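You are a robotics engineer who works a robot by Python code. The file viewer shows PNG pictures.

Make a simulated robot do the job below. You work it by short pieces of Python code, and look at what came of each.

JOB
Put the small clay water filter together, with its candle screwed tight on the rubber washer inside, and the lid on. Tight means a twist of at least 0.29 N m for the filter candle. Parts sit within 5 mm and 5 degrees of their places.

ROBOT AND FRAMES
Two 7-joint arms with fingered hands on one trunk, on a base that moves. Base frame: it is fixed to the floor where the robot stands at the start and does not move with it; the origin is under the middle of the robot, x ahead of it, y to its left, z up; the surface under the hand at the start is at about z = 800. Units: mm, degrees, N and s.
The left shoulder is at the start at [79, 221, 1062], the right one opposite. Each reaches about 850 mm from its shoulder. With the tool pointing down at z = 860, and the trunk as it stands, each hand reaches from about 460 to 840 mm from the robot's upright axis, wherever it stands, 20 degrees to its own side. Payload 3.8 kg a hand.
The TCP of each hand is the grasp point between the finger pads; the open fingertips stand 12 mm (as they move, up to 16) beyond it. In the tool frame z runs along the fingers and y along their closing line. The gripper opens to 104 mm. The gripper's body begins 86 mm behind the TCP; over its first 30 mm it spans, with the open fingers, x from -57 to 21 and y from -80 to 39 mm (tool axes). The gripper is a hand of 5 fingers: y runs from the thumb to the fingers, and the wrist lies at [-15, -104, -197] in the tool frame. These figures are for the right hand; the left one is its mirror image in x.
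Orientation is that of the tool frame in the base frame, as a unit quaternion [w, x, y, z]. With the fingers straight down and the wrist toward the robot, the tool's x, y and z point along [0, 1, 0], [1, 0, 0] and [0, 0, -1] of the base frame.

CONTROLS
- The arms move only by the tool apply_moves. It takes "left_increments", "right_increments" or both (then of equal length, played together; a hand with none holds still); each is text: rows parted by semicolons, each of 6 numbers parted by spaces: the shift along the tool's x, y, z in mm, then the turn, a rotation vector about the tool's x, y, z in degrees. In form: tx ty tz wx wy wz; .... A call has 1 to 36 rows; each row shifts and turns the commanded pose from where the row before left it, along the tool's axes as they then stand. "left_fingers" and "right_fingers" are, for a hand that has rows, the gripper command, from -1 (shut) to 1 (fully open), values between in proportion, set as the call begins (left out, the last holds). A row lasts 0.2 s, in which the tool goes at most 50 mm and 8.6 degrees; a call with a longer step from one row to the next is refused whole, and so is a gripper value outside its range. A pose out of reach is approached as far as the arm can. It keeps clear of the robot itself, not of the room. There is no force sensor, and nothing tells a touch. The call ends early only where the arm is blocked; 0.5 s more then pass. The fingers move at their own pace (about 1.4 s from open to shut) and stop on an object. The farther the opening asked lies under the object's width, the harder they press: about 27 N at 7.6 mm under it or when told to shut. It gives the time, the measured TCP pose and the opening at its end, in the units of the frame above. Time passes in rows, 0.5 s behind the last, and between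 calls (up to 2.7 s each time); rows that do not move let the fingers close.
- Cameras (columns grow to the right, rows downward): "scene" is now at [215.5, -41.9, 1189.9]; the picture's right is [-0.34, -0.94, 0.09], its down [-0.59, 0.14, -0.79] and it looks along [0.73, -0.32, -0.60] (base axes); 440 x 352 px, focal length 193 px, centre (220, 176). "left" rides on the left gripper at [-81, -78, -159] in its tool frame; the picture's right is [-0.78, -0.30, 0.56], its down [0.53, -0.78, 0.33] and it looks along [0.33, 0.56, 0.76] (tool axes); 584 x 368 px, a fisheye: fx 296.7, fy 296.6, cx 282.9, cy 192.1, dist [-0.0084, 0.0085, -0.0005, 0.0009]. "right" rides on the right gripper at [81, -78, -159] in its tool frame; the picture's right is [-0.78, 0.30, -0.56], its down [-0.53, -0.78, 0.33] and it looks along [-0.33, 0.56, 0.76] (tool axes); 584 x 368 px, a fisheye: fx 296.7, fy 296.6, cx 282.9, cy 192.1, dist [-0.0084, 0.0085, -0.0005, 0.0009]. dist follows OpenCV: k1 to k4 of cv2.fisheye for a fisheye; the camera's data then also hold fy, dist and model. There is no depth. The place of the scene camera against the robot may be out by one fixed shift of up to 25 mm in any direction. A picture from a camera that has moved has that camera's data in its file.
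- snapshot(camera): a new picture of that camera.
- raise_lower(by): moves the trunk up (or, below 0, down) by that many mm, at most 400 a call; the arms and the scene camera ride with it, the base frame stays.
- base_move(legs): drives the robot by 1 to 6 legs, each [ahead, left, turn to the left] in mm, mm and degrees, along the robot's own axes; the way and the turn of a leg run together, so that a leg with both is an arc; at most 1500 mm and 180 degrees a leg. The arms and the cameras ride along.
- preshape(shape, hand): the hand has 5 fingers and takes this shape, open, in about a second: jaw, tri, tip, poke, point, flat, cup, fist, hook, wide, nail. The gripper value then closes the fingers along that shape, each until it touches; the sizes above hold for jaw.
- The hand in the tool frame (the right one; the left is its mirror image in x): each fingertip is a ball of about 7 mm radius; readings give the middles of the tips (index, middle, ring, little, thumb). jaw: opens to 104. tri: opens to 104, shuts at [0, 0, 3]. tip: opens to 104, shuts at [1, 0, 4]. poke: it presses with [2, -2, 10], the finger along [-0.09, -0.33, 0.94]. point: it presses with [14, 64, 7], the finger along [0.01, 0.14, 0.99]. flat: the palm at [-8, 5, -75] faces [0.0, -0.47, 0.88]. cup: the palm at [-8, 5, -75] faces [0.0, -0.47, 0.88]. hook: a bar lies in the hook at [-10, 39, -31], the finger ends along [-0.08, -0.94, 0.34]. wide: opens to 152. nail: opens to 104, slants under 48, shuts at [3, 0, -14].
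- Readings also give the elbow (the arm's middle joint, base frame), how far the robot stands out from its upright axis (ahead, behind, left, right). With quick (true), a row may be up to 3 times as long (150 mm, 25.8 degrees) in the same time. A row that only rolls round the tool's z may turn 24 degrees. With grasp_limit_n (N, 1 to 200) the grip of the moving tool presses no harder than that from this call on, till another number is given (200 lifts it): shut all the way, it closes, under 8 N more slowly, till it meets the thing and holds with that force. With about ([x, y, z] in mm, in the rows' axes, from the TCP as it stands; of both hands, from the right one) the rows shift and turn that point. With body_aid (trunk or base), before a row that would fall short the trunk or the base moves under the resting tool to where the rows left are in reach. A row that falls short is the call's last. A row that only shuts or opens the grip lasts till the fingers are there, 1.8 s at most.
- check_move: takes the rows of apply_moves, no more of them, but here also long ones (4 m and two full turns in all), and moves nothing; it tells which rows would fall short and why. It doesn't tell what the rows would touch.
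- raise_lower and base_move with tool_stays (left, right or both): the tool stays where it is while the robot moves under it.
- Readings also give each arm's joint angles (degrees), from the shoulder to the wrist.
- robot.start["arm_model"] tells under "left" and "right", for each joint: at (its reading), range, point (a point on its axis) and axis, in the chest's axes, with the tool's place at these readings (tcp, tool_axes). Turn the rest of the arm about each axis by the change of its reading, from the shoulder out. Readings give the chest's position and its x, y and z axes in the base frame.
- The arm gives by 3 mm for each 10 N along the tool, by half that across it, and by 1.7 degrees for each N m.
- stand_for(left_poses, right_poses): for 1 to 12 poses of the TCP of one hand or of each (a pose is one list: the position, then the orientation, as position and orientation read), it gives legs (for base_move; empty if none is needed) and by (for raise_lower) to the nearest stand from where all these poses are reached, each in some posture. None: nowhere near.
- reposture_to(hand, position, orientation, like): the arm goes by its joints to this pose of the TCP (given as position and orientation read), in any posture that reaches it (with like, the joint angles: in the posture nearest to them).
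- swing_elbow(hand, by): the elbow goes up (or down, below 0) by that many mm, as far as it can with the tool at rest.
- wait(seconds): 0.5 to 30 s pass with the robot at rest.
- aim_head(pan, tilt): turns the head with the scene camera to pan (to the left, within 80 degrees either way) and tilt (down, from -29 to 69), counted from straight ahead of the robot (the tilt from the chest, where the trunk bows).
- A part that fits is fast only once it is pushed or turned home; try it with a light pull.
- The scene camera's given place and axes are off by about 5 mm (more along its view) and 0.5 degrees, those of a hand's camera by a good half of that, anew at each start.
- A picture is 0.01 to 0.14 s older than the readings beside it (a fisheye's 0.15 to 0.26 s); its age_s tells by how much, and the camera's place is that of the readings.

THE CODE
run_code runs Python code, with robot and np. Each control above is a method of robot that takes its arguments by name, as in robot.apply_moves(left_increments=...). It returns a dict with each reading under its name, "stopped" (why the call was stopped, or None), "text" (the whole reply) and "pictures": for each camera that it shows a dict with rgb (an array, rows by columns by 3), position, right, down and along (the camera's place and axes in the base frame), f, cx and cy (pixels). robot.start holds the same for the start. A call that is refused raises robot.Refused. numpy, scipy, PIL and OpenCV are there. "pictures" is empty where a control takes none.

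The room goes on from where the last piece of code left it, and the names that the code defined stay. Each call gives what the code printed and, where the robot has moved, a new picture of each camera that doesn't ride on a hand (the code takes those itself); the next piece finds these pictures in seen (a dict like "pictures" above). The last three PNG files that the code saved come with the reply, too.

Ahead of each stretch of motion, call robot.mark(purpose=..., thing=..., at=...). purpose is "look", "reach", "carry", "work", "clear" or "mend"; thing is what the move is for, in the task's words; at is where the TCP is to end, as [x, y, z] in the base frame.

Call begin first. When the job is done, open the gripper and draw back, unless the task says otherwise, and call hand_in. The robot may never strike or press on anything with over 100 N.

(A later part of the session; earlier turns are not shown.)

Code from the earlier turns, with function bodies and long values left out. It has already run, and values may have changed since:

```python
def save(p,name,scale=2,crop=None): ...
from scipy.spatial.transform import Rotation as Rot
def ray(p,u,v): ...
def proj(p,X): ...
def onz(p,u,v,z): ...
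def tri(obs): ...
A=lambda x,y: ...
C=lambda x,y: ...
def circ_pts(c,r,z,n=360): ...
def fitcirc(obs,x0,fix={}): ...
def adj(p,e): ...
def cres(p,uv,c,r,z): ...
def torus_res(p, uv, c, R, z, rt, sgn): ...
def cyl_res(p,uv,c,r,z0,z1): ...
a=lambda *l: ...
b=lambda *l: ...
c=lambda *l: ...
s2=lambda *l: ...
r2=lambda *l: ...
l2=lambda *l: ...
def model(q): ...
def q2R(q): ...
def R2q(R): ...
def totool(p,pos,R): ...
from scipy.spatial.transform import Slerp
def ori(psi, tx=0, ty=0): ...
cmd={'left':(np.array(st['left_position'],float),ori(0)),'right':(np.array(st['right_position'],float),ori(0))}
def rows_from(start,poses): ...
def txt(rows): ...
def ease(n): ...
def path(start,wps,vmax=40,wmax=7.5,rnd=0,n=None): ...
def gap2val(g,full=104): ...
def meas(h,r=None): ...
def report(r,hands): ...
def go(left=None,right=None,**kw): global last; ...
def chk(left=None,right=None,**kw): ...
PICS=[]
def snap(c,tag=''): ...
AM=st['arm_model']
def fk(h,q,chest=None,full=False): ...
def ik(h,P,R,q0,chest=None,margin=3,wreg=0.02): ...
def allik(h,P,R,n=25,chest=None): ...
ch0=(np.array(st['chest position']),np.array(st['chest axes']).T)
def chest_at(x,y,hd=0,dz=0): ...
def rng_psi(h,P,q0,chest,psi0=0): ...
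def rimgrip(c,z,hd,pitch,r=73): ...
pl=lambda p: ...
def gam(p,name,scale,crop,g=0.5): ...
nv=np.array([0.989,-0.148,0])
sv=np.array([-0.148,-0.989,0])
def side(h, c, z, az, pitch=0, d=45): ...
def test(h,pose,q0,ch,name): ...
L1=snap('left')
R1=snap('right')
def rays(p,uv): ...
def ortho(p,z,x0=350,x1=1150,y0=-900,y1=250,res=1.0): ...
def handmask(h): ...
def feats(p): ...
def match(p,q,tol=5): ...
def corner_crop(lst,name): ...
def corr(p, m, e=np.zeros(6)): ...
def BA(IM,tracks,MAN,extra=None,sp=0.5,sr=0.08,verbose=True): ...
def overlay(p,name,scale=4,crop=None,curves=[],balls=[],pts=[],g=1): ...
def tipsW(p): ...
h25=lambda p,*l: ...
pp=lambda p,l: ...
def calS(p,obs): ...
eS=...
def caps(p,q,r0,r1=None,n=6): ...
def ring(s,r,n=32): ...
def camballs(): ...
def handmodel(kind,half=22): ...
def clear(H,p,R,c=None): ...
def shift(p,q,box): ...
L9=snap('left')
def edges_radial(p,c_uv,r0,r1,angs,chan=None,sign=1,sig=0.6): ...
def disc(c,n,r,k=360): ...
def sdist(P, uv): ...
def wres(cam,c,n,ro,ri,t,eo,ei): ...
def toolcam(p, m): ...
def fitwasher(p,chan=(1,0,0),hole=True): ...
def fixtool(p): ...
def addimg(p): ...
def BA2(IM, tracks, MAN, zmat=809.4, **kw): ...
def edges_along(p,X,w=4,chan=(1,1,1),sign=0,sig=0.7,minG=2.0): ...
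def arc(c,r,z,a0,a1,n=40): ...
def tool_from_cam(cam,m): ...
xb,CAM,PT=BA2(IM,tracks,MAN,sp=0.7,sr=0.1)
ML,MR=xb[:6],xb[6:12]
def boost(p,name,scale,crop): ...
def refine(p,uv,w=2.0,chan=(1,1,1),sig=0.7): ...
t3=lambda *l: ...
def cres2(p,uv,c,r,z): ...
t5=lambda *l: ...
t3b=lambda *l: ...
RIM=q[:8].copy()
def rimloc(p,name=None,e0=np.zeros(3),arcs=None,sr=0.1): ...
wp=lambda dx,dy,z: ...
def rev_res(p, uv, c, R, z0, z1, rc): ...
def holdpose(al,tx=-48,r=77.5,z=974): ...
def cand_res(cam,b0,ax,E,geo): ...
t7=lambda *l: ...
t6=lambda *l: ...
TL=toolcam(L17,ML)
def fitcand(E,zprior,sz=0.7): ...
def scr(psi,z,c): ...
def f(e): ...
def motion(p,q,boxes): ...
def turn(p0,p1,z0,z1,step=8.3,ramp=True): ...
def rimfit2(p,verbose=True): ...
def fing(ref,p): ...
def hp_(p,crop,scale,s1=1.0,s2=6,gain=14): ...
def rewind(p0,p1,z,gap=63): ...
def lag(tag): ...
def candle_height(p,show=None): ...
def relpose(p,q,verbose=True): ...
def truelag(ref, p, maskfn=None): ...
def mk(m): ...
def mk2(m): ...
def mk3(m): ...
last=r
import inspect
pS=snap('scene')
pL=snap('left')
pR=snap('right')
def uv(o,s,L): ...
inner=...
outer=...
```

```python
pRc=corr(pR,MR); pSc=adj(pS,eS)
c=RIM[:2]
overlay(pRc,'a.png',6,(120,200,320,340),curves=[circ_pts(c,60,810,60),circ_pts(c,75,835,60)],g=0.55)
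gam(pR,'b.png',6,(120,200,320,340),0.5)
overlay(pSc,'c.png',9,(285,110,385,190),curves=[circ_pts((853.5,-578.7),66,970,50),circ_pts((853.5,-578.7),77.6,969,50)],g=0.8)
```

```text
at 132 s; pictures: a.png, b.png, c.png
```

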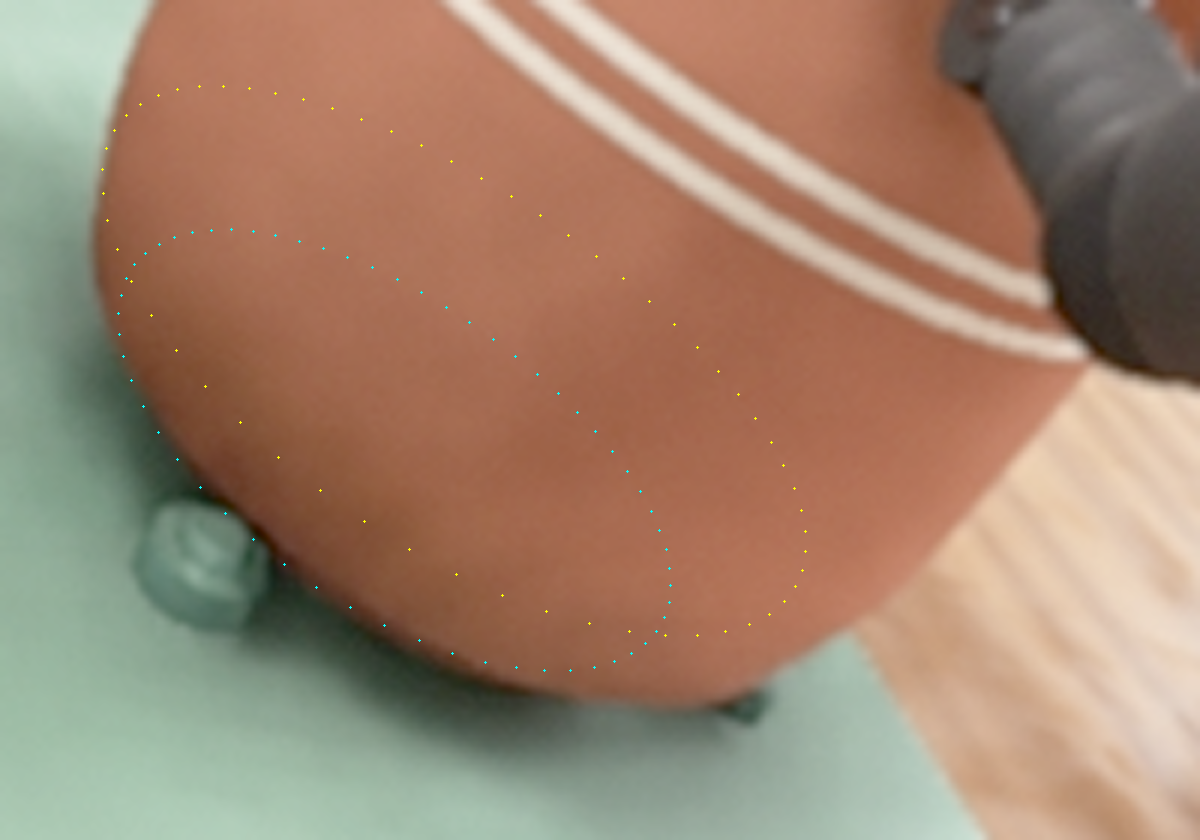

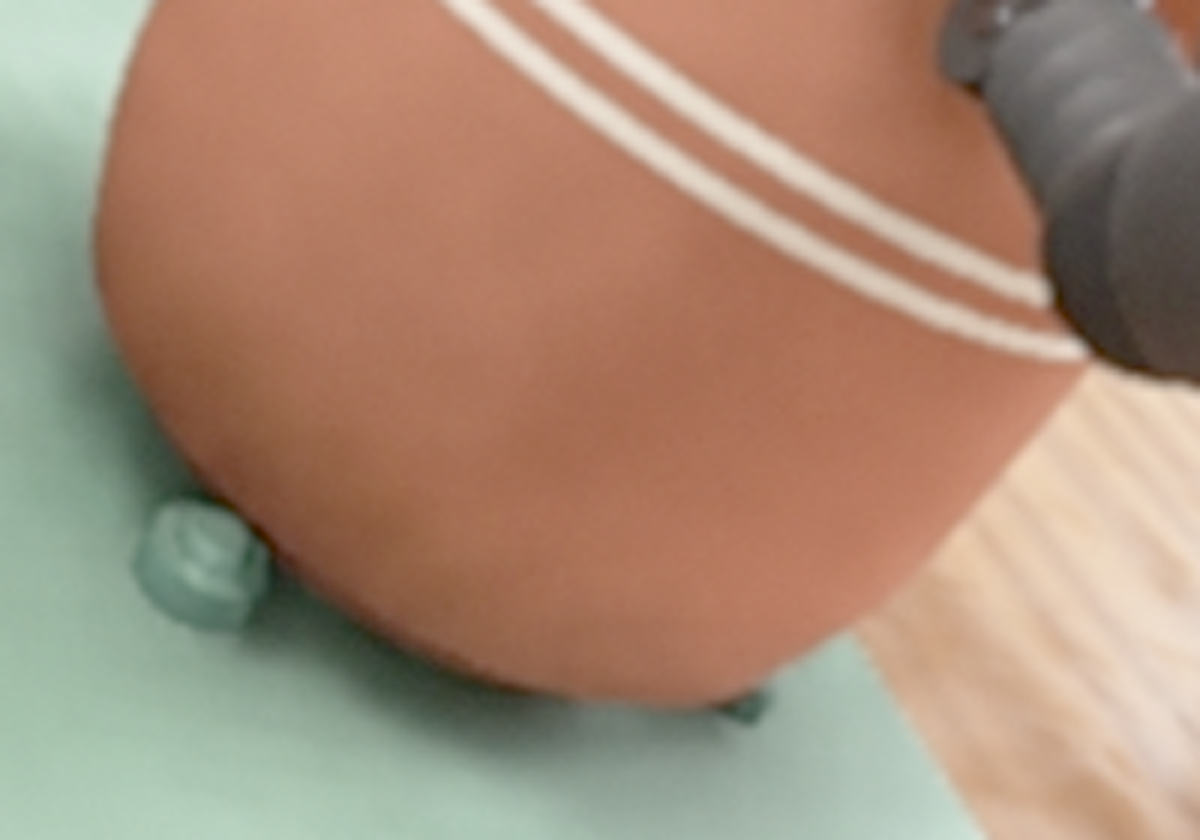

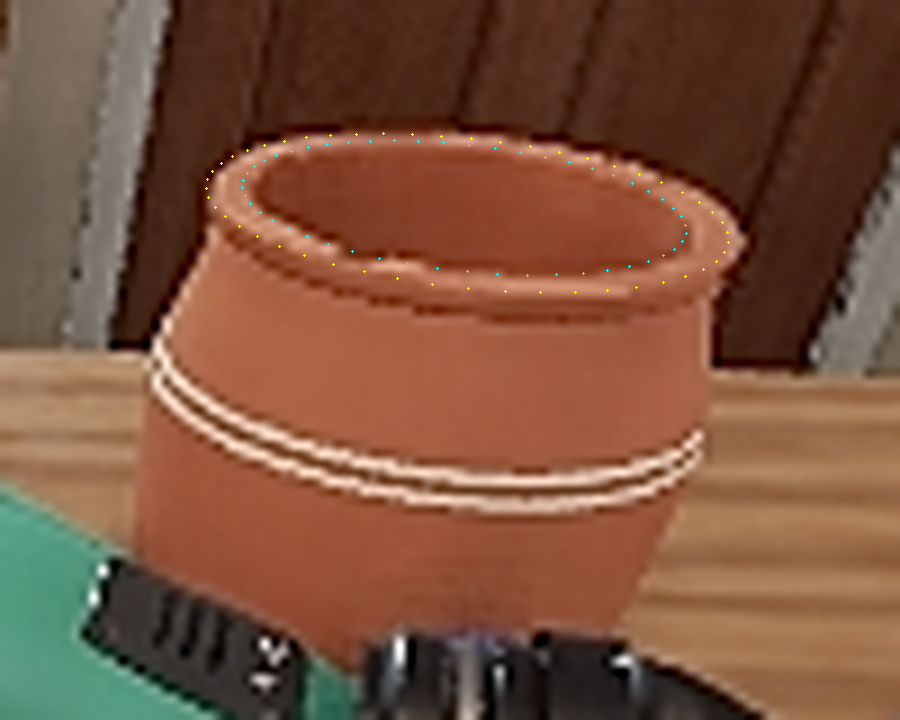

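```python
LPc=np.array([853.8,-579.0])
rg={h:np.array(AM[h]['range']) for h in('left','right')}
print(rg['left'].T, rg['right'].T)
qL=np.array(last['left_joint angles']); qR=np.array(last['right_joint angles'])
chNow=(np.array(last['chest position']),np.array(last['chest axes']).T)
print(ch0, chNow, np.round(fk('left',qL,chNow)[0]-meas('left')[0],1))
def marg(h,q): return np.round(np.minimum(q-rg[h][:,0],rg[h][:,1]-q).min(),0)
for hd in (5,0,-8,-13):
  for pitch in (30,40):
    gl,gr=rimgrip(RIM[:2],954,hd,pitch,75.5)
    a,ea=ik('left',*gl,qL,chNow); b,eb=ik('right',*gr,qR,chNow)
    print(hd,pitch,np.round(a),round(ea,1),marg('left',a),np.round(b),round(eb,1),marg('right',b))
def pose(g): return list(np.round(g[0],1))+list(np.round(R2q(g[1]),4))
for pitch in (30,40,45):
    G=[rimgrip(LPc,z,-13,pitch,75.5) for z in (1100,1135)]
    r=robot.stand_for(left_poses=[[float(x) for x in pose(g[0])] for g in G],right_poses=[[float(x) for x in pose(g[1])] for g in G]); print(pitch,r['text'])
```

```text
[[ -66.  -23. -147.    2. -164. -115. -172.]
 [ 170.  147.  147.  144.  164.  115.  172.]] [[ -66.  -23. -147.    2. -164. -115. -172.]
 [ 170.  147.  147.  144.  164.  115.  172.]]
(array([  40.3,   -0.4, 1071.1]), array([[ 1. ,  0. ,  0.2],
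       [ 0. ,  1. , -0. ],
       [-0.2,  0. ,  1. ]])) (array([  95.2, -242.9, 1072.8]), array([[ 1. ,  0.1,  0.2],
       [-0.1,  1. , -0. ],
       [-0.2,  0. ,  1. ]])) [-1.  -0.3  1.2]
5 30 [ 136.   79. -111.  122.  101.  -49.  -45.] 0.0 22.0 [ 88.  22. -60.  95.  80. -68. -48.] 0.0 45.0
5 40 [ 136.   83. -113.  129.   87.  -43.  -41.] 0.0 15.0 [ 84.  26. -59. 104.  70. -63. -48.] 0.0 40.0
0 30 [ 134.   78. -110.  118.  107.  -49.  -54.] 0.0 26.0 [ 88.  23. -60.  99.  74. -69. -40.] 0.0 45.0
0 40 [ 135.   83. -112.  125.   96.  -42.  -53.] 0.0 19.0 [ 83.  25. -59. 107.  64. -65. -39.] 0.0 37.0
-8 30 [ 130.   75. -107.  112.  117.  -52.  -69.] 0.0 32.0 [ 87.  23. -60. 104.  66. -71. -27.] 0.0 40.0
-8 40 [ 131.   81. -110.  119.  110.  -43.  -71.] 0.0 25.0 [ 82.  24. -59. 111.  54. -70. -27.] 0.0 33.0
-13 30 [ 127.   74. -105.  108.  122.  -55.  -77.] 0.0 36.0 [ 86.  22. -60. 106.  61. -74. -20.] 0.0 38.0
-13 40 [ 128.   79. -108.  115.  118.  -45.  -81.] 0.0 29.0 [ 82.  22. -59. 113.  48. -73. -20.] 0.0 31.0
30 legs: [[225.0, -225.0, 0.0]]
by: 0.0
40 legs: [[225.0, -150.0, 0.0]]
by: 0.0
45 legs: [[225.0, -150.0, 0.0]]
by: 0.0
at 132 s; pictures: scene
```

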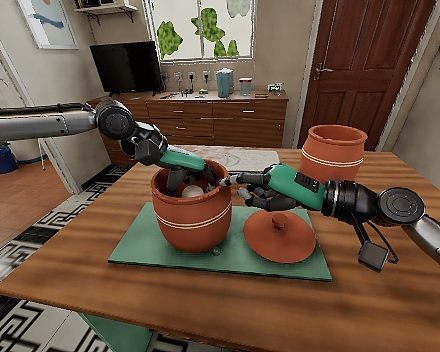

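```python
def stand(n,s): return n*nv[:2]+s*sv[:2]
def chest_for(xy,hd,dz=0):
    # present chest, carried rigidly to another stand
    Rz=Rot.from_euler('z',hd+8.5,degrees=True).as_matrix(); rel=chNow[0]-np.array([53.5,-237.7,0])
    return (np.array([xy[0],xy[1],dz])+Rz@rel,Rz@chNow[1])
print(AM['left']['point'],AM['left']['axis'],AM['left']['tcp'])
for n_,s_,hd_ in [(205,446,-8.5),(220,446,-8.5),(235,446,-8.5),(220,400,-13)]:
  for dz in (0,100,200):
    ch=chest_for(stand(n_,s_),hd_,dz); row=[]
    for pitch in (40,45,50,60):
        gl,gr=rimgrip(LPc,1132,hd_,pitch,75.5)
        a,ea=ik('left',*gl,np.array([131,81,-110,60,110,-43,-71.]),ch); b,eb=ik('right',*gr,np.array([82,24,-59,60,54,-70,-27.]),ch)
        row.append((pitch,round(ea),round(a[3]),round(eb),round(b[3])))
    print(n_,s_,hd_,dz,row)
```

```text
[[39.6, 152.2, 0.2], [39.6, 221.2, 0.2], [108.1, 241.7, 50.9], [268.0, 262.1, 180.0], [320.6, 196.9, 249.8], [387.0, 23.0, 372.7], [429.8, 23.0, 338.2]] [[0.0, -1.0, 0.0001], [-0.5958, 0.0001, 0.8031], [-0.7808, -0.2343, -0.5792], [0.6247, -0.2773, -0.73], [-0.2978, 0.7795, -0.551], [0.4928, 0.6199, 0.6106], [-0.7781, -0.0001, 0.6282]] [536.3, 8.1, 206.8]
205 446 -8.5 0 [(40, 0, 55, 0, 55), (45, 0, 62, 0, 62), (50, 0, 69, 0, 69), (60, 0, 79, 0, 79)]
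205 446 -8.5 100 [(40, 0, 69, 0, 68), (45, 0, 74, 0, 74), (50, 0, 79, 0, 79), (60, 0, 88, 0, 87)]
205 446 -8.5 200 [(40, 0, 74, 0, 74), (45, 0, 79, 0, 79), (50, 0, 83, 0, 83), (60, 0, 89, 0, 89)]
220 446 -8.5 0 [(40, 0, 61, 0, 61), (45, 0, 68, 0, 68), (50, 0, 74, 0, 74), (60, 0, 84, 0, 84)]
220 446 -8.5 100 [(40, 0, 74, 0, 74), (45, 0, 79, 0, 79), (50, 0, 84, 0, 84), (60, 0, 92, 0, 92)]
220 446 -8.5 200 [(40, 0, 79, 0, 79), (45, 0, 84, 0, 83), (50, 0, 87, 0, 87), (60, 0, 94, 0, 93)]
235 446 -8.5 0 [(40, 0, 67, 0, 67), (45, 0, 73, 0, 73), (50, 0, 79, 0, 78), (60, 0, 88, 0, 88)]
235 446 -8.5 100 [(40, 0, 79, 0, 79), (45, 0, 84, 0, 84), (50, 0, 88, 0, 88), (60, 0, 96, 0, 96)]
235 446 -8.5 200 [(40, 0, 84, 0, 84), (45, 0, 88, 0, 88), (50, 0, 92, 0, 92), (60, 0, 98, 0, 98)]
220 400 -13 0 [(40, 0, 61, 0, 60), (45, 0, 68, 0, 67), (50, 0, 74, 0, 73), (60, 0, 84, 0, 83)]
220 400 -13 100 [(40, 0, 74, 0, 73), (45, 0, 79, 0, 78), (50, 0, 84, 0, 83), (60, 0, 92, 0, 91)]
220 400 -13 200 [(40, 0, 79, 0, 78), (45, 0, 83, 0, 83), (50, 0, 87, 0, 87), (60, 0, 93, 0, 93)]
at 132 s; pictures: none, as the robot has not moved
```

```python
B0=np.array([53.5,-237.7]); HD=-8.5
def rel(a,l): return B0+a*nv[:2]-l*sv[:2]
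for ahead in (690,710,730):
  for pitch in (40,):
    g0=rimgrip(RIM[:2],1005,HD,pitch,75.5); g1=rimgrip(RIM[:2],954,HD,pitch,75.5); g2=rimgrip(rel(600,80),1130,HD,pitch,75.5); g3=rimgrip(rel(ahead,0),1132,HD,pitch,75.5); g4=rimgrip(rel(ahead,0),1098,HD,pitch,75.5)
    upL=(cmd['left'][0]+[0,0,100],cmd['left'][1]); upR=(cmd['right'][0]+[0,0,40],cmd['right'][1])
    print(ahead,pitch); r=chk(left=[upL,g0[0],g1[0],g2[0],g3[0],g4[0]],right=[upR,g0[1],g1[1],g2[1],g3[1],g4[1]])
```

```text
690 40
every row is in reach
left fingertips at the last pose, as now bent (base frame): [[737.0, -305.0, 1090.0], [750.0, -307.0, 1101.0], [732.0, -258.0, 1157.0], [736.0, -258.0, 1169.0], [755.0, -228.0, 1096.0]]
right fingertips at the last pose, as now bent (base frame): [[723.0, -352.0, 1089.0], [695.0, -418.0, 1148.0], [702.0, -422.0, 1162.0], [709.0, -423.0, 1173.0], [699.0, -380.0, 1107.0]]
710 40
every row is in reach
left fingertips at the last pose, as now bent (base frame): [[756.0, -308.0, 1089.0], [770.0, -310.0, 1101.0], [752.0, -261.0, 1157.0], [756.0, -261.0, 1169.0], [775.0, -231.0, 1096.0]]
right fingertips at the last pose, as now bent (base frame): [[743.0, -355.0, 1089.0], [715.0, -421.0, 1148.0], [722.0, -425.0, 1162.0], [729.0, -426.0, 1173.0], [718.0, -383.0, 1107.0]]
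730 40
every row is in reach
left fingertips at the last pose, as now bent (base frame): [[776.0, -311.0, 1090.0], [790.0, -314.0, 1101.0], [772.0, -264.0, 1157.0], [776.0, -264.0, 1169.0], [795.0, -234.0, 1096.0]]
right fingertips at the last pose, as now bent (base frame): [[763.0, -358.0, 1089.0], [735.0, -424.0, 1148.0], [742.0, -428.0, 1162.0], [749.0, -429.0, 1173.0], [738.0, -386.0, 1107.0]]
at 132 s; pictures: scene
```

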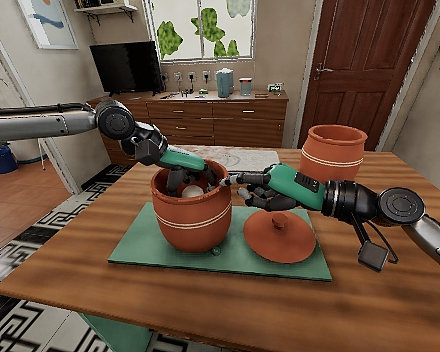

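```python
lat=np.array([-np.sin(np.radians(HD)),np.cos(np.radians(HD)),0]); fw=np.array([np.cos(np.radians(HD)),np.sin(np.radians(HD)),0])
PIT=40
gL,gR=rimgrip(RIM[:2],954,HD,PIT,75.5)
tipR=np.array([14.7,62.4,-0.4])
t0=cmd['right'][0]+cmd['right'][1]@tipR
preR=(np.r_[RIM[:2],1012]-142*lat,gR[1]); t1=preR[0]+preR[1]@tipR
print(t0,t1)
n=9
tp=path((t0,cmd['right'][1]),[(t0+[0,0,14],cmd['right'][1]),(t1,gR[1])],vmax=12,wmax=9,rnd=0.6,n=n)
print([np.round(np.degrees(Rot.from_matrix(a[1].T@b[1]).magnitude()),1) for a,b in zip([cmd['right']]+tp[:-1],tp)])
for m in range(9,16):
    tp=path((t0,cmd['right'][1]),[(t0+[0,0,12],cmd['right'][1]),(t1,gR[1])],vmax=12,wmax=8,rnd=0.6,n=m)
    if max(np.degrees(Rot.from_matrix(a[1].T@b[1]).magnitude()) for a,b in zip([cmd['right']]+tp[:-1],tp))<8.3: break
pr=[(p-R@tipR,R) for p,R in tp]; pl=path(cmd['left'],[(np.array([614.5,-170.3,1003]),cmd['left'][1])],n=len(pr))
print(len(pr)); print(np.round([p for p,_ in tp]))
r=chk(left=pl,right=pr)
```

```text
[ 580.4 -238.8  974.9] [ 590.3 -246.9 1002.9]
[np.float64(0.0), np.float64(0.0), np.float64(9.4), np.float64(10.0), np.float64(10.0), np.float64(10.0), np.float64(10.0), np.float64(6.6), np.float64(3.3)]
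11
[[ 580. -239.  979.]
 [ 581. -239.  985.]
 [ 582. -240.  989.]
 [ 583. -241.  991.]
 [ 584. -242.  993.]
 [ 585. -243.  995.]
 [ 587. -244.  997.]
 [ 588. -245.  999.]
 [ 589. -246. 1001.]
 [ 590. -247. 1002.]
 [ 590. -247. 1003.]]
every row is in reach
left fingertips at the last pose, as now bent (base frame): [[630.0, -209.0, 1000.0], [645.0, -198.0, 1000.0], [632.0, -152.0, 1060.0], [640.0, -145.0, 1067.0], [592.0, -138.0, 1002.0]]
right fingertips at the last pose, as now bent (base frame): [[591.0, -248.0, 1004.0], [563.0, -314.0, 1063.0], [570.0, -318.0, 1077.0], [576.0, -319.0, 1088.0], [566.0, -276.0, 1022.0]]
at 132 s; pictures: scene
```

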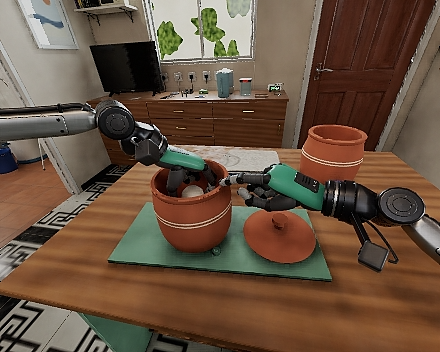

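```python
robot.mark(purpose="clear",thing="filter candle",at=[614,-170,1003])
r=go(left=pl,right=pr)
robot.mark(purpose="reach",thing="upper pot",at=[float(x) for x in np.round(gR[0])])
last=robot.preshape(shape='tri',hand='right'); print(last['text'])
pS=snap('scene'); pL=snap('left'); pR=snap('right')
save(pS,'s.png',3); save(pL,'l.png',2); save(pR,'r.png',2)
```

```text
t 134.4 stopped None chest [95.9, -242.9, 1072.4] base [53.5, -237.7, -8.5]
left [ 616.5 -171.3 1005.8] err [ 2.  -1.   2.8] rot err(base) [0.12, 0.4, -0.31] gap 64.9 
  tips [[-9.9, 39.1, 4.2], [8.9, 39.5, 4.0], [24.7, -8.0, -55.3], [35.7, -7.7, -62.3], [-0.2, -40.0, 3.6]] 
  q [140.9, 55.5, -111.5, 103.7, 113.0, -58.1, -1.8] elbow [354.7, 168.9, 1165.3]
right [ 592.5 -311.9 1012.2] err [ 0.1 -1.6  0.2] rot err(base) [0.2, 0.14, 0.27] gap 96.1 
  tips [[14.7, 62.4, -0.4], [-10.4, -7.7, -57.1], [-24.3, -10.0, -63.6], [-37.3, -9.5, -67.4], [18.3, 30.9, -27.6]] 
  q [91.1, 36.0, -56.6, 114.7, 69.4, -69.6, -29.8] elbow [325.1, -653.1, 1023.4]
clock: 135.3
left_position: [616.4, -171.3, 1005.4]
left_orientation: [-0.003, 0.954, 0.298, -0.003]
left_finger_gap: 64.9
left_shape: tri
left_fingertips: [[-9.9, 39.1, 4.2], [8.9, 39.5, 4.0], [24.7, -8.0, -55.3], [35.7, -7.7, -62.3], [-0.2, -40.0, 3.6]]
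left_joint angles: [140.9, 55.6, -111.5, 103.7, 112.9, -58.0, -1.7]
left_elbow: [354.7, 168.9, 1165.3]
right_position: [592.5, -311.8, 1012.2]
right_orientation: [0.34, 0.069, 0.938, -0.022]
right_finger_gap: 93.3
right_shape: tri
right_fingertips: [[8.5, 58.9, 2.9], [-9.1, 56.0, 3.1], [-25.6, -8.2, -56.9], [-36.4, -9.7, -62.6], [0.5, -56.5, 2.2]]
right_joint angles: [91.0, 36.0, -56.5, 114.7, 69.4, -69.6, -29.8]
right_elbow: [325.1, -653.1, 1023.4]
trunk travel left (down, up): [-150.0, 306.0]
robot x, y, heading: [53.5, -237.7, -8.5]
stands out: [607.0, 382.0, 521.0, 445.0]
chest position: [95.8, -242.9, 1072.4]
chest axes: [[0.9592, -0.1448, -0.2428], [0.1493, 0.9888, -0.0001], [0.2401, -0.0362, 0.9701]]
head pan, tilt: [12.0, 17.9]
at 138 s; pictures: scene, s.png, l.png, r.png
```

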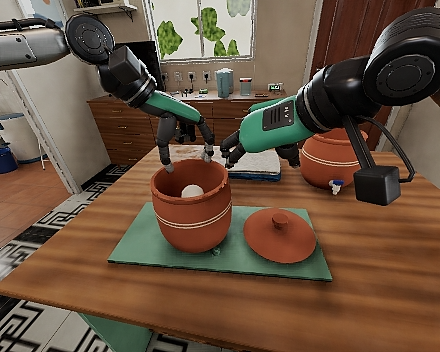

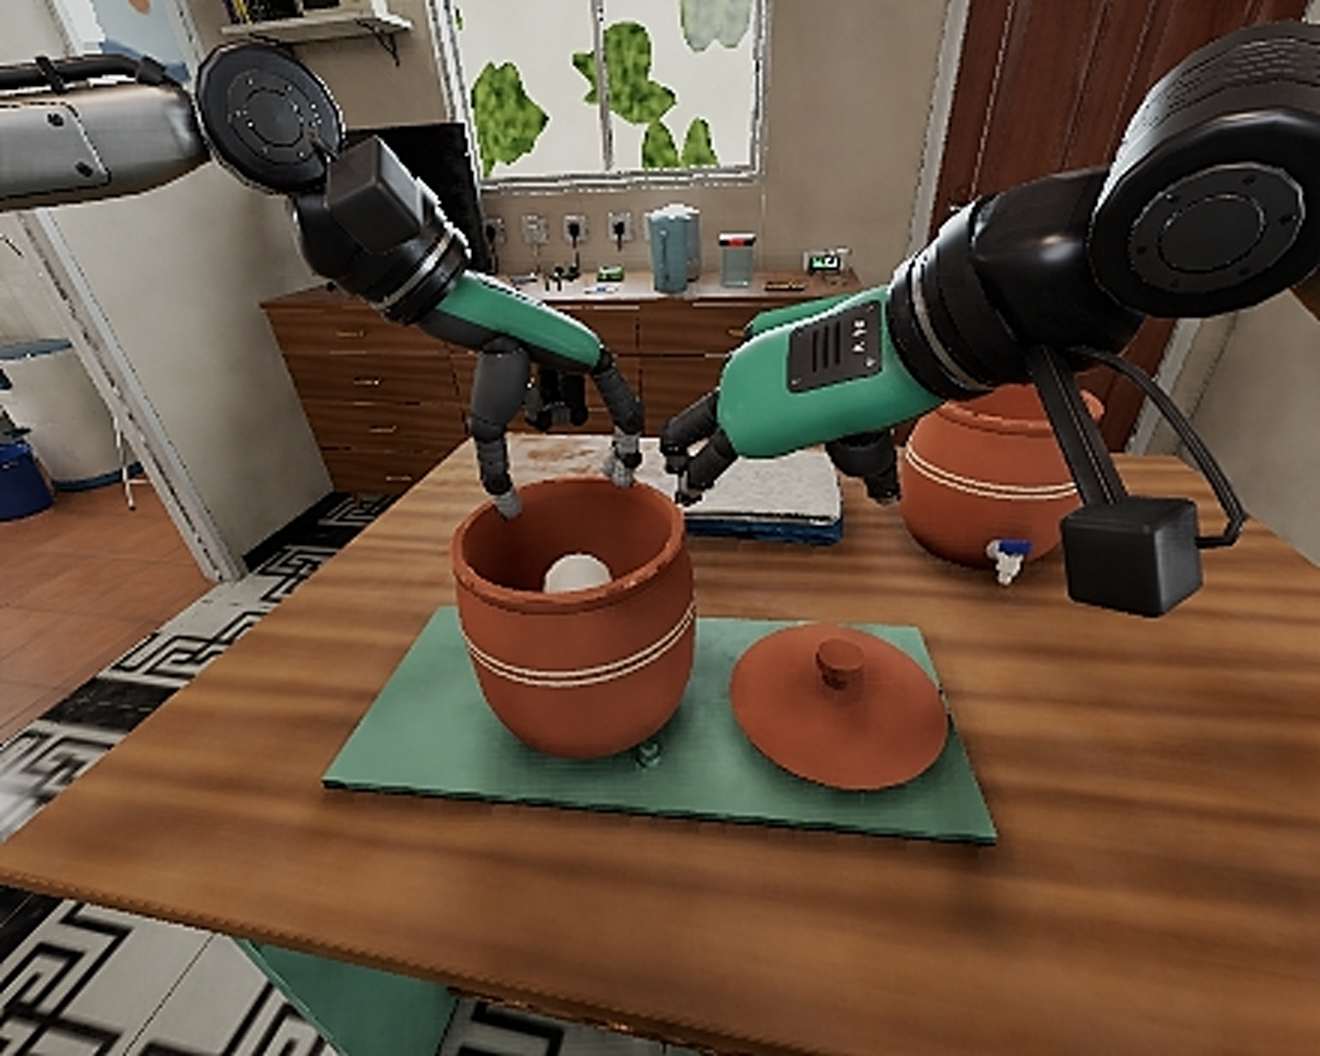

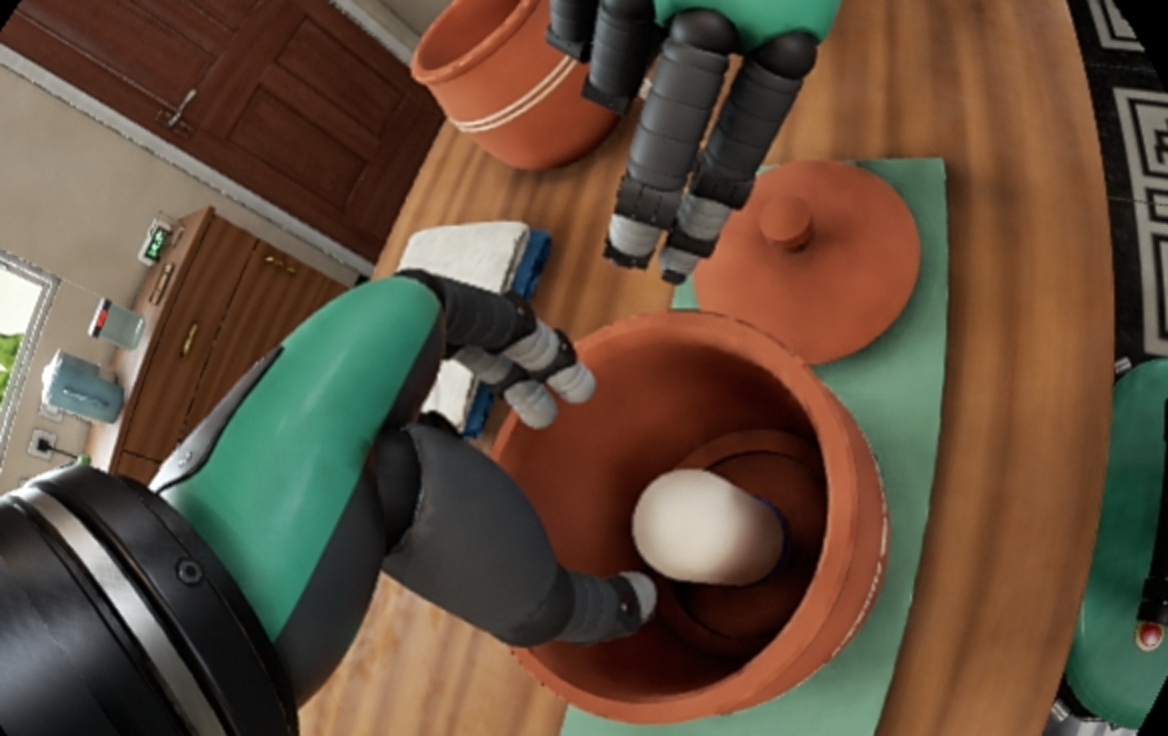

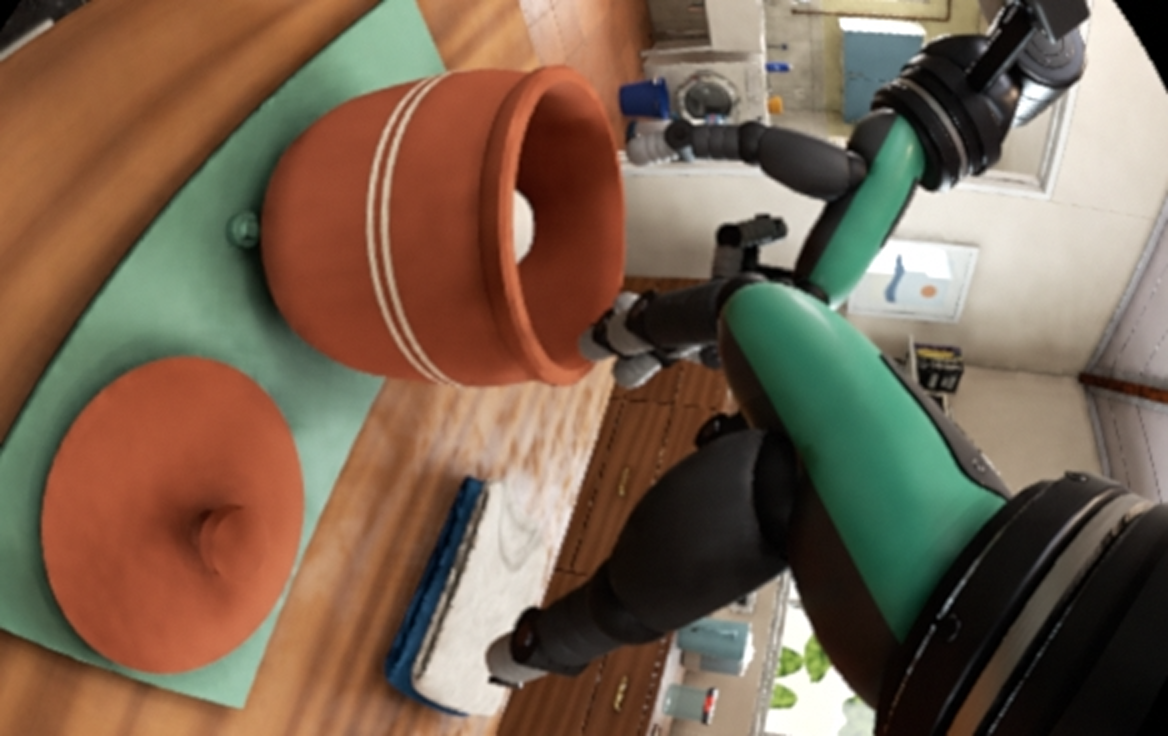

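```python
pS2=snap('scene','pre'); pL2=snap('left','pre'); pR2=snap('right','pre')
cL=corr(pL2,ML); cR=corr(pR2,MR); cS=adj(pS2,eS)
c=RIM[:2]
cur=[circ_pts(c,72.3,972.7,72),circ_pts(c,81.5,971.9,72),circ_pts((597.5,-365.5),81,826,72),circ_pts((597.5,-365.5),15,866,24)]
overlay(cL,'a.png',4,(230,60,490,368),curves=cur,g=0.8)
overlay(cR,'b.png',4,(0,20,330,360),curves=cur,balls=[(t,6) for t in tipsW(pR2)[[0,1,4]]],g=0.8)
overlay(cS,'c.png',6,(140,150,330,275),curves=cur,g=0.8)
```

```text
at 141 s; pictures: a.png, b.png, c.png
```

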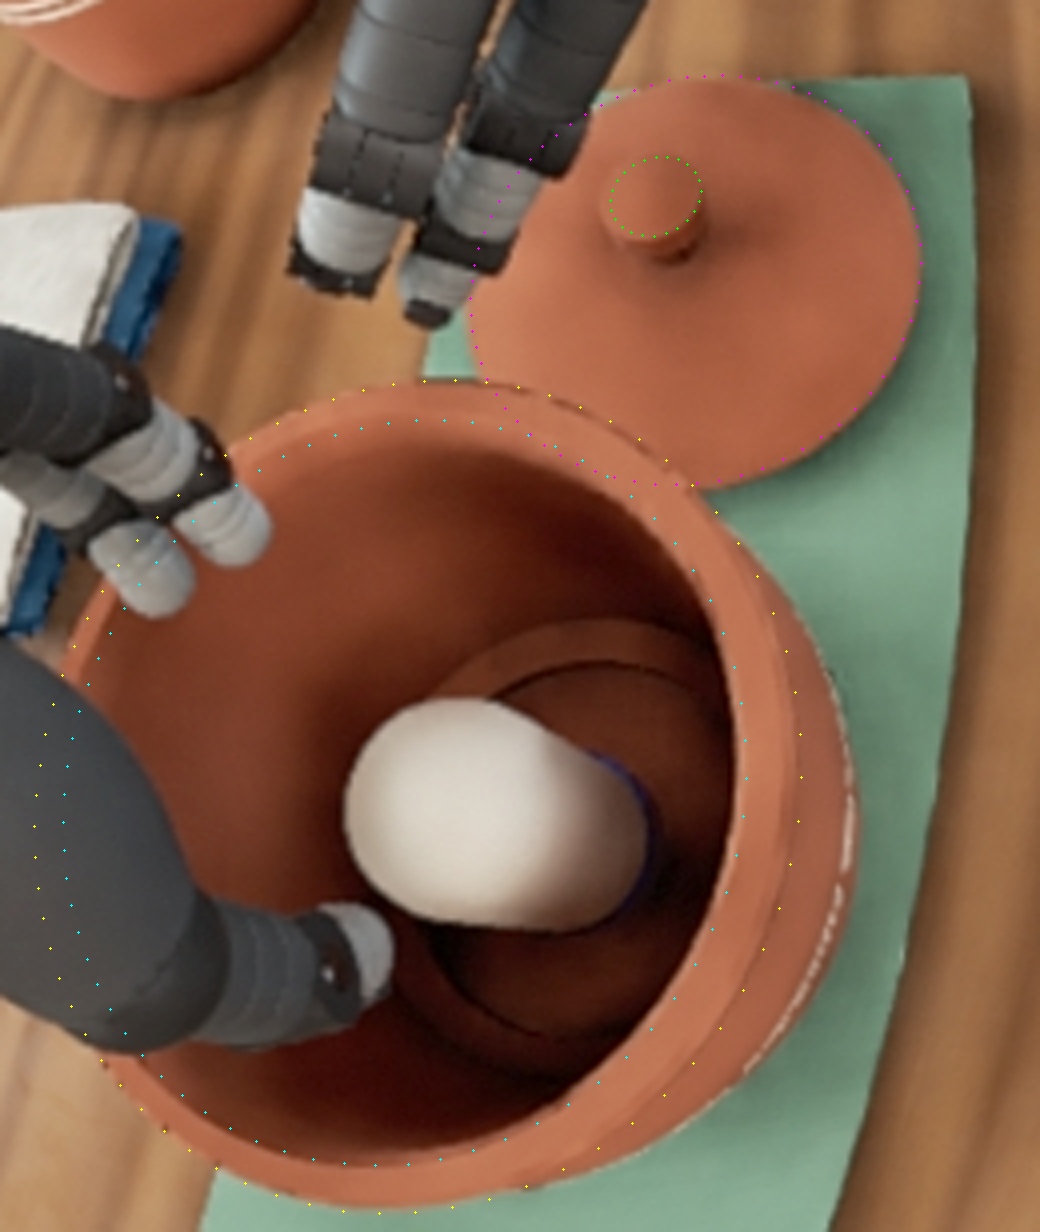

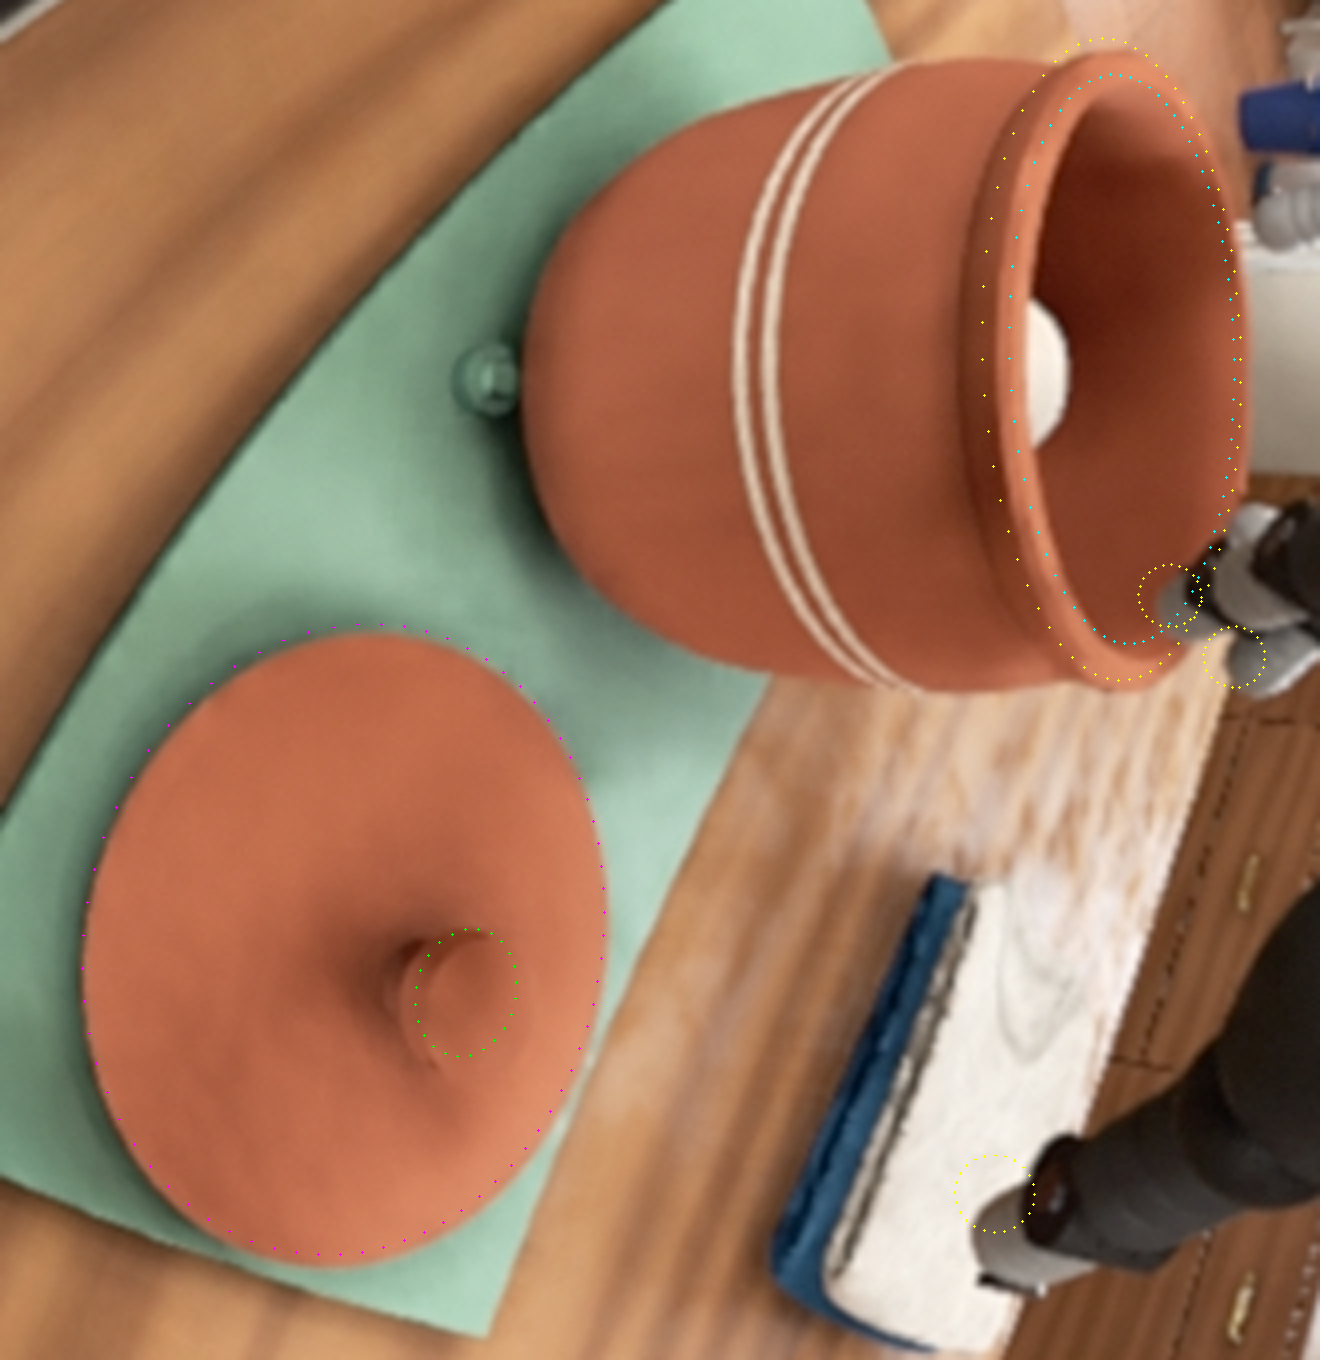

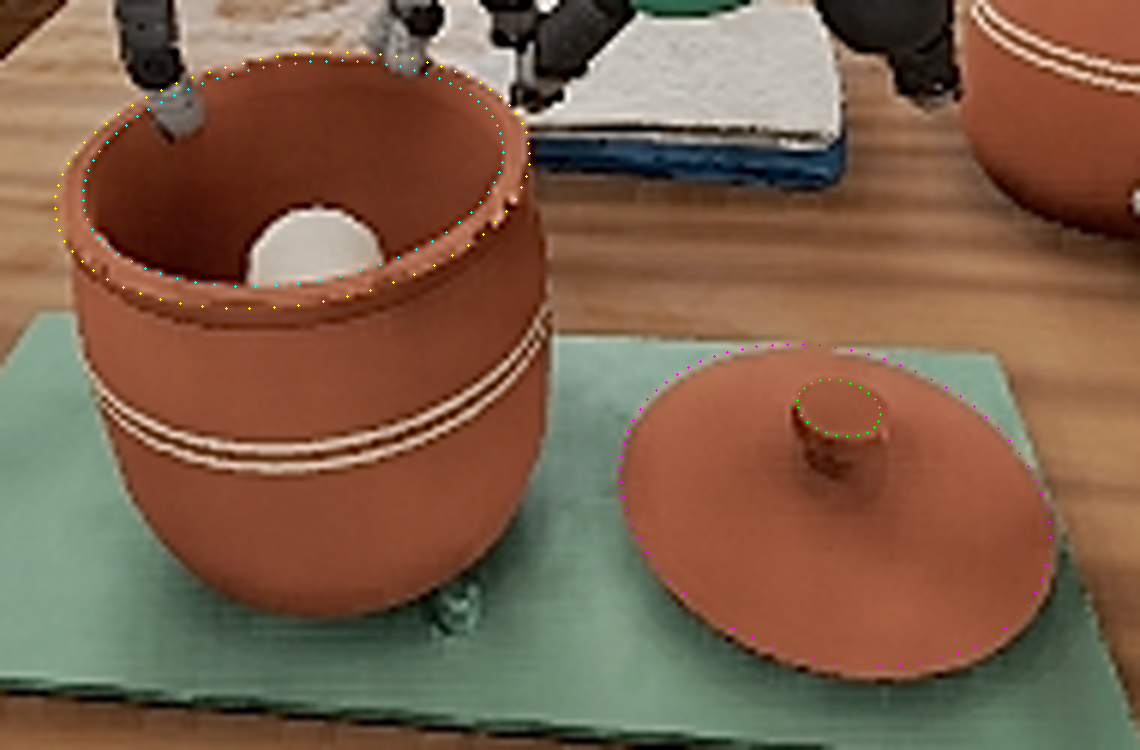

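```python
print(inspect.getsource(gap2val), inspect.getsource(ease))
up=np.array([0,0,1.])
def two_leg(start,mid,end,n1,n2):
    # first leg with the turn, then a straight drop; corner rounded
    N=n1+n2; t=np.arange(1,N+1); sm=lambda x:(lambda y:y*y*(3-2*y))(np.clip(x,0,1))
    a=sm(t/n1); b=sm((t-(n1-2))/(n2+2)); sl=Slerp([0,1],Rot.from_matrix(np.array([start[1],mid[1]])))
    return [(start[0]+ai*(mid[0]-start[0])+bi*(end[0]-mid[0]),sl(ai).as_matrix()) for ai,bi in zip(a,b)]
eL=np.array([1.0,-0.3,2.0]); eR=np.array([0,-1.2,0.])
pl=two_leg(cmd['left'],(gL[0]+50*up-eL,gL[1]),(gL[0]+1*up-eL,gL[1]),11,5)
pr=two_leg(cmd['right'],(gR[0]+50*up-eR,gR[1]),(gR[0]+1*up-eR,gR[1]),11,5)
print(max(np.degrees(Rot.from_matrix(a[1].T@b[1]).magnitude()) for a,b in zip([cmd['left']]+pl[:-1],pl)))
r=chk(left=pl,right=pr)
if 'every row is in reach' in r['text']:
    robot.mark(purpose="reach",thing="upper pot",at=[float(x) for x in np.round(gL[0])])
    r=go(left=pl,right=pr,left_fingers=gap2val(36),right_fingers=gap2val(36))
```

```text
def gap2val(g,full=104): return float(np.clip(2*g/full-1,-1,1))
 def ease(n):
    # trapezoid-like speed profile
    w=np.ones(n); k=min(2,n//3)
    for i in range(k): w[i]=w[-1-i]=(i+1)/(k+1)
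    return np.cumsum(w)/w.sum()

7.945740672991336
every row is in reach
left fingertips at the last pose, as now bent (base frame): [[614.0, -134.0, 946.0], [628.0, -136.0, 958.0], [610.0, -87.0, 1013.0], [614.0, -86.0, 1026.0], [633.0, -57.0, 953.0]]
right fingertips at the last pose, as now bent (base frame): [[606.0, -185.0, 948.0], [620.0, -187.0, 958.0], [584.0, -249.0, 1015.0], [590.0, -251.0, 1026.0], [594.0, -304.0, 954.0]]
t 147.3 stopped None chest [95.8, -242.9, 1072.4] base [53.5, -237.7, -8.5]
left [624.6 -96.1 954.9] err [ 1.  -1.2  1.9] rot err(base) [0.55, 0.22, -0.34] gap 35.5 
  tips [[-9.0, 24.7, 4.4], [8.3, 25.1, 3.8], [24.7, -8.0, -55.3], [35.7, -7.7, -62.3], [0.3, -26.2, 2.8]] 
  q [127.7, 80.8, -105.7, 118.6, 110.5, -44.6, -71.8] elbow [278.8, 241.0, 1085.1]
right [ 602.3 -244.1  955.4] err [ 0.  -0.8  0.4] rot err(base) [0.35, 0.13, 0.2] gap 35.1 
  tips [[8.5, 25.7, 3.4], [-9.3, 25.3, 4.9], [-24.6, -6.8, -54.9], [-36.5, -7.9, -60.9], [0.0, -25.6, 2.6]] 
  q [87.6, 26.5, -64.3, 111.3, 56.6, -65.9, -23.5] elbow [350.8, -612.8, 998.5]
at 147 s; pictures: scene
```

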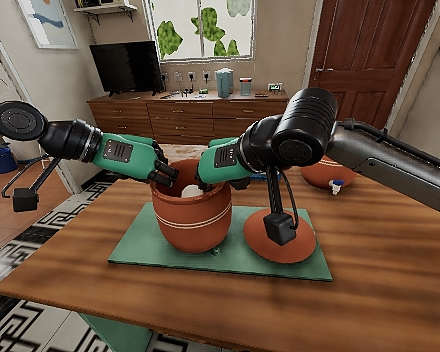

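```python
pS3=snap('scene','str'); pL3=snap('left','str'); pR3=snap('right','str')
cur=[circ_pts(c,72.3,972.7,72),circ_pts(c,81.5,971.9,72)]
overlay(corr(pL3,ML),'a.png',3,(120,0,584,368),curves=cur,balls=[(t,6) for t in tipsW(pL3)[[0,1,4]]],g=0.7)
overlay(corr(pR3,MR),'b.png',3,(0,0,464,368),curves=cur,balls=[(t,6) for t in tipsW(pR3)[[0,1,4]]],g=0.7)
overlay(adj(pS3,eS),'c.png',6,(110,110,300,270),curves=cur,g=0.7)
for p in (pL3,pR3):
    T=tipsW(p)[[0,1,4]]; print(p['tool'][0],np.round(np.hypot(*(T[:,:2]-c).T),1),np.round(T[:,2],1),np.round(np.degrees(np.arctan2(*(T[:,:2]-c).T[::-1])),1))
```

```text
[624.6 -96.1 954.9] [ 50.2  50.2 100.9] [945.5 957.1 953.2] [86.2 71.4 80.2]
[ 602.3 -244.1  955.4] [ 49.5  50.8 100.6] [947.5 957.7 953.3] [-103.7  -86.9  -97.5]
at 147 s; pictures: a.png, b.png, c.png
```

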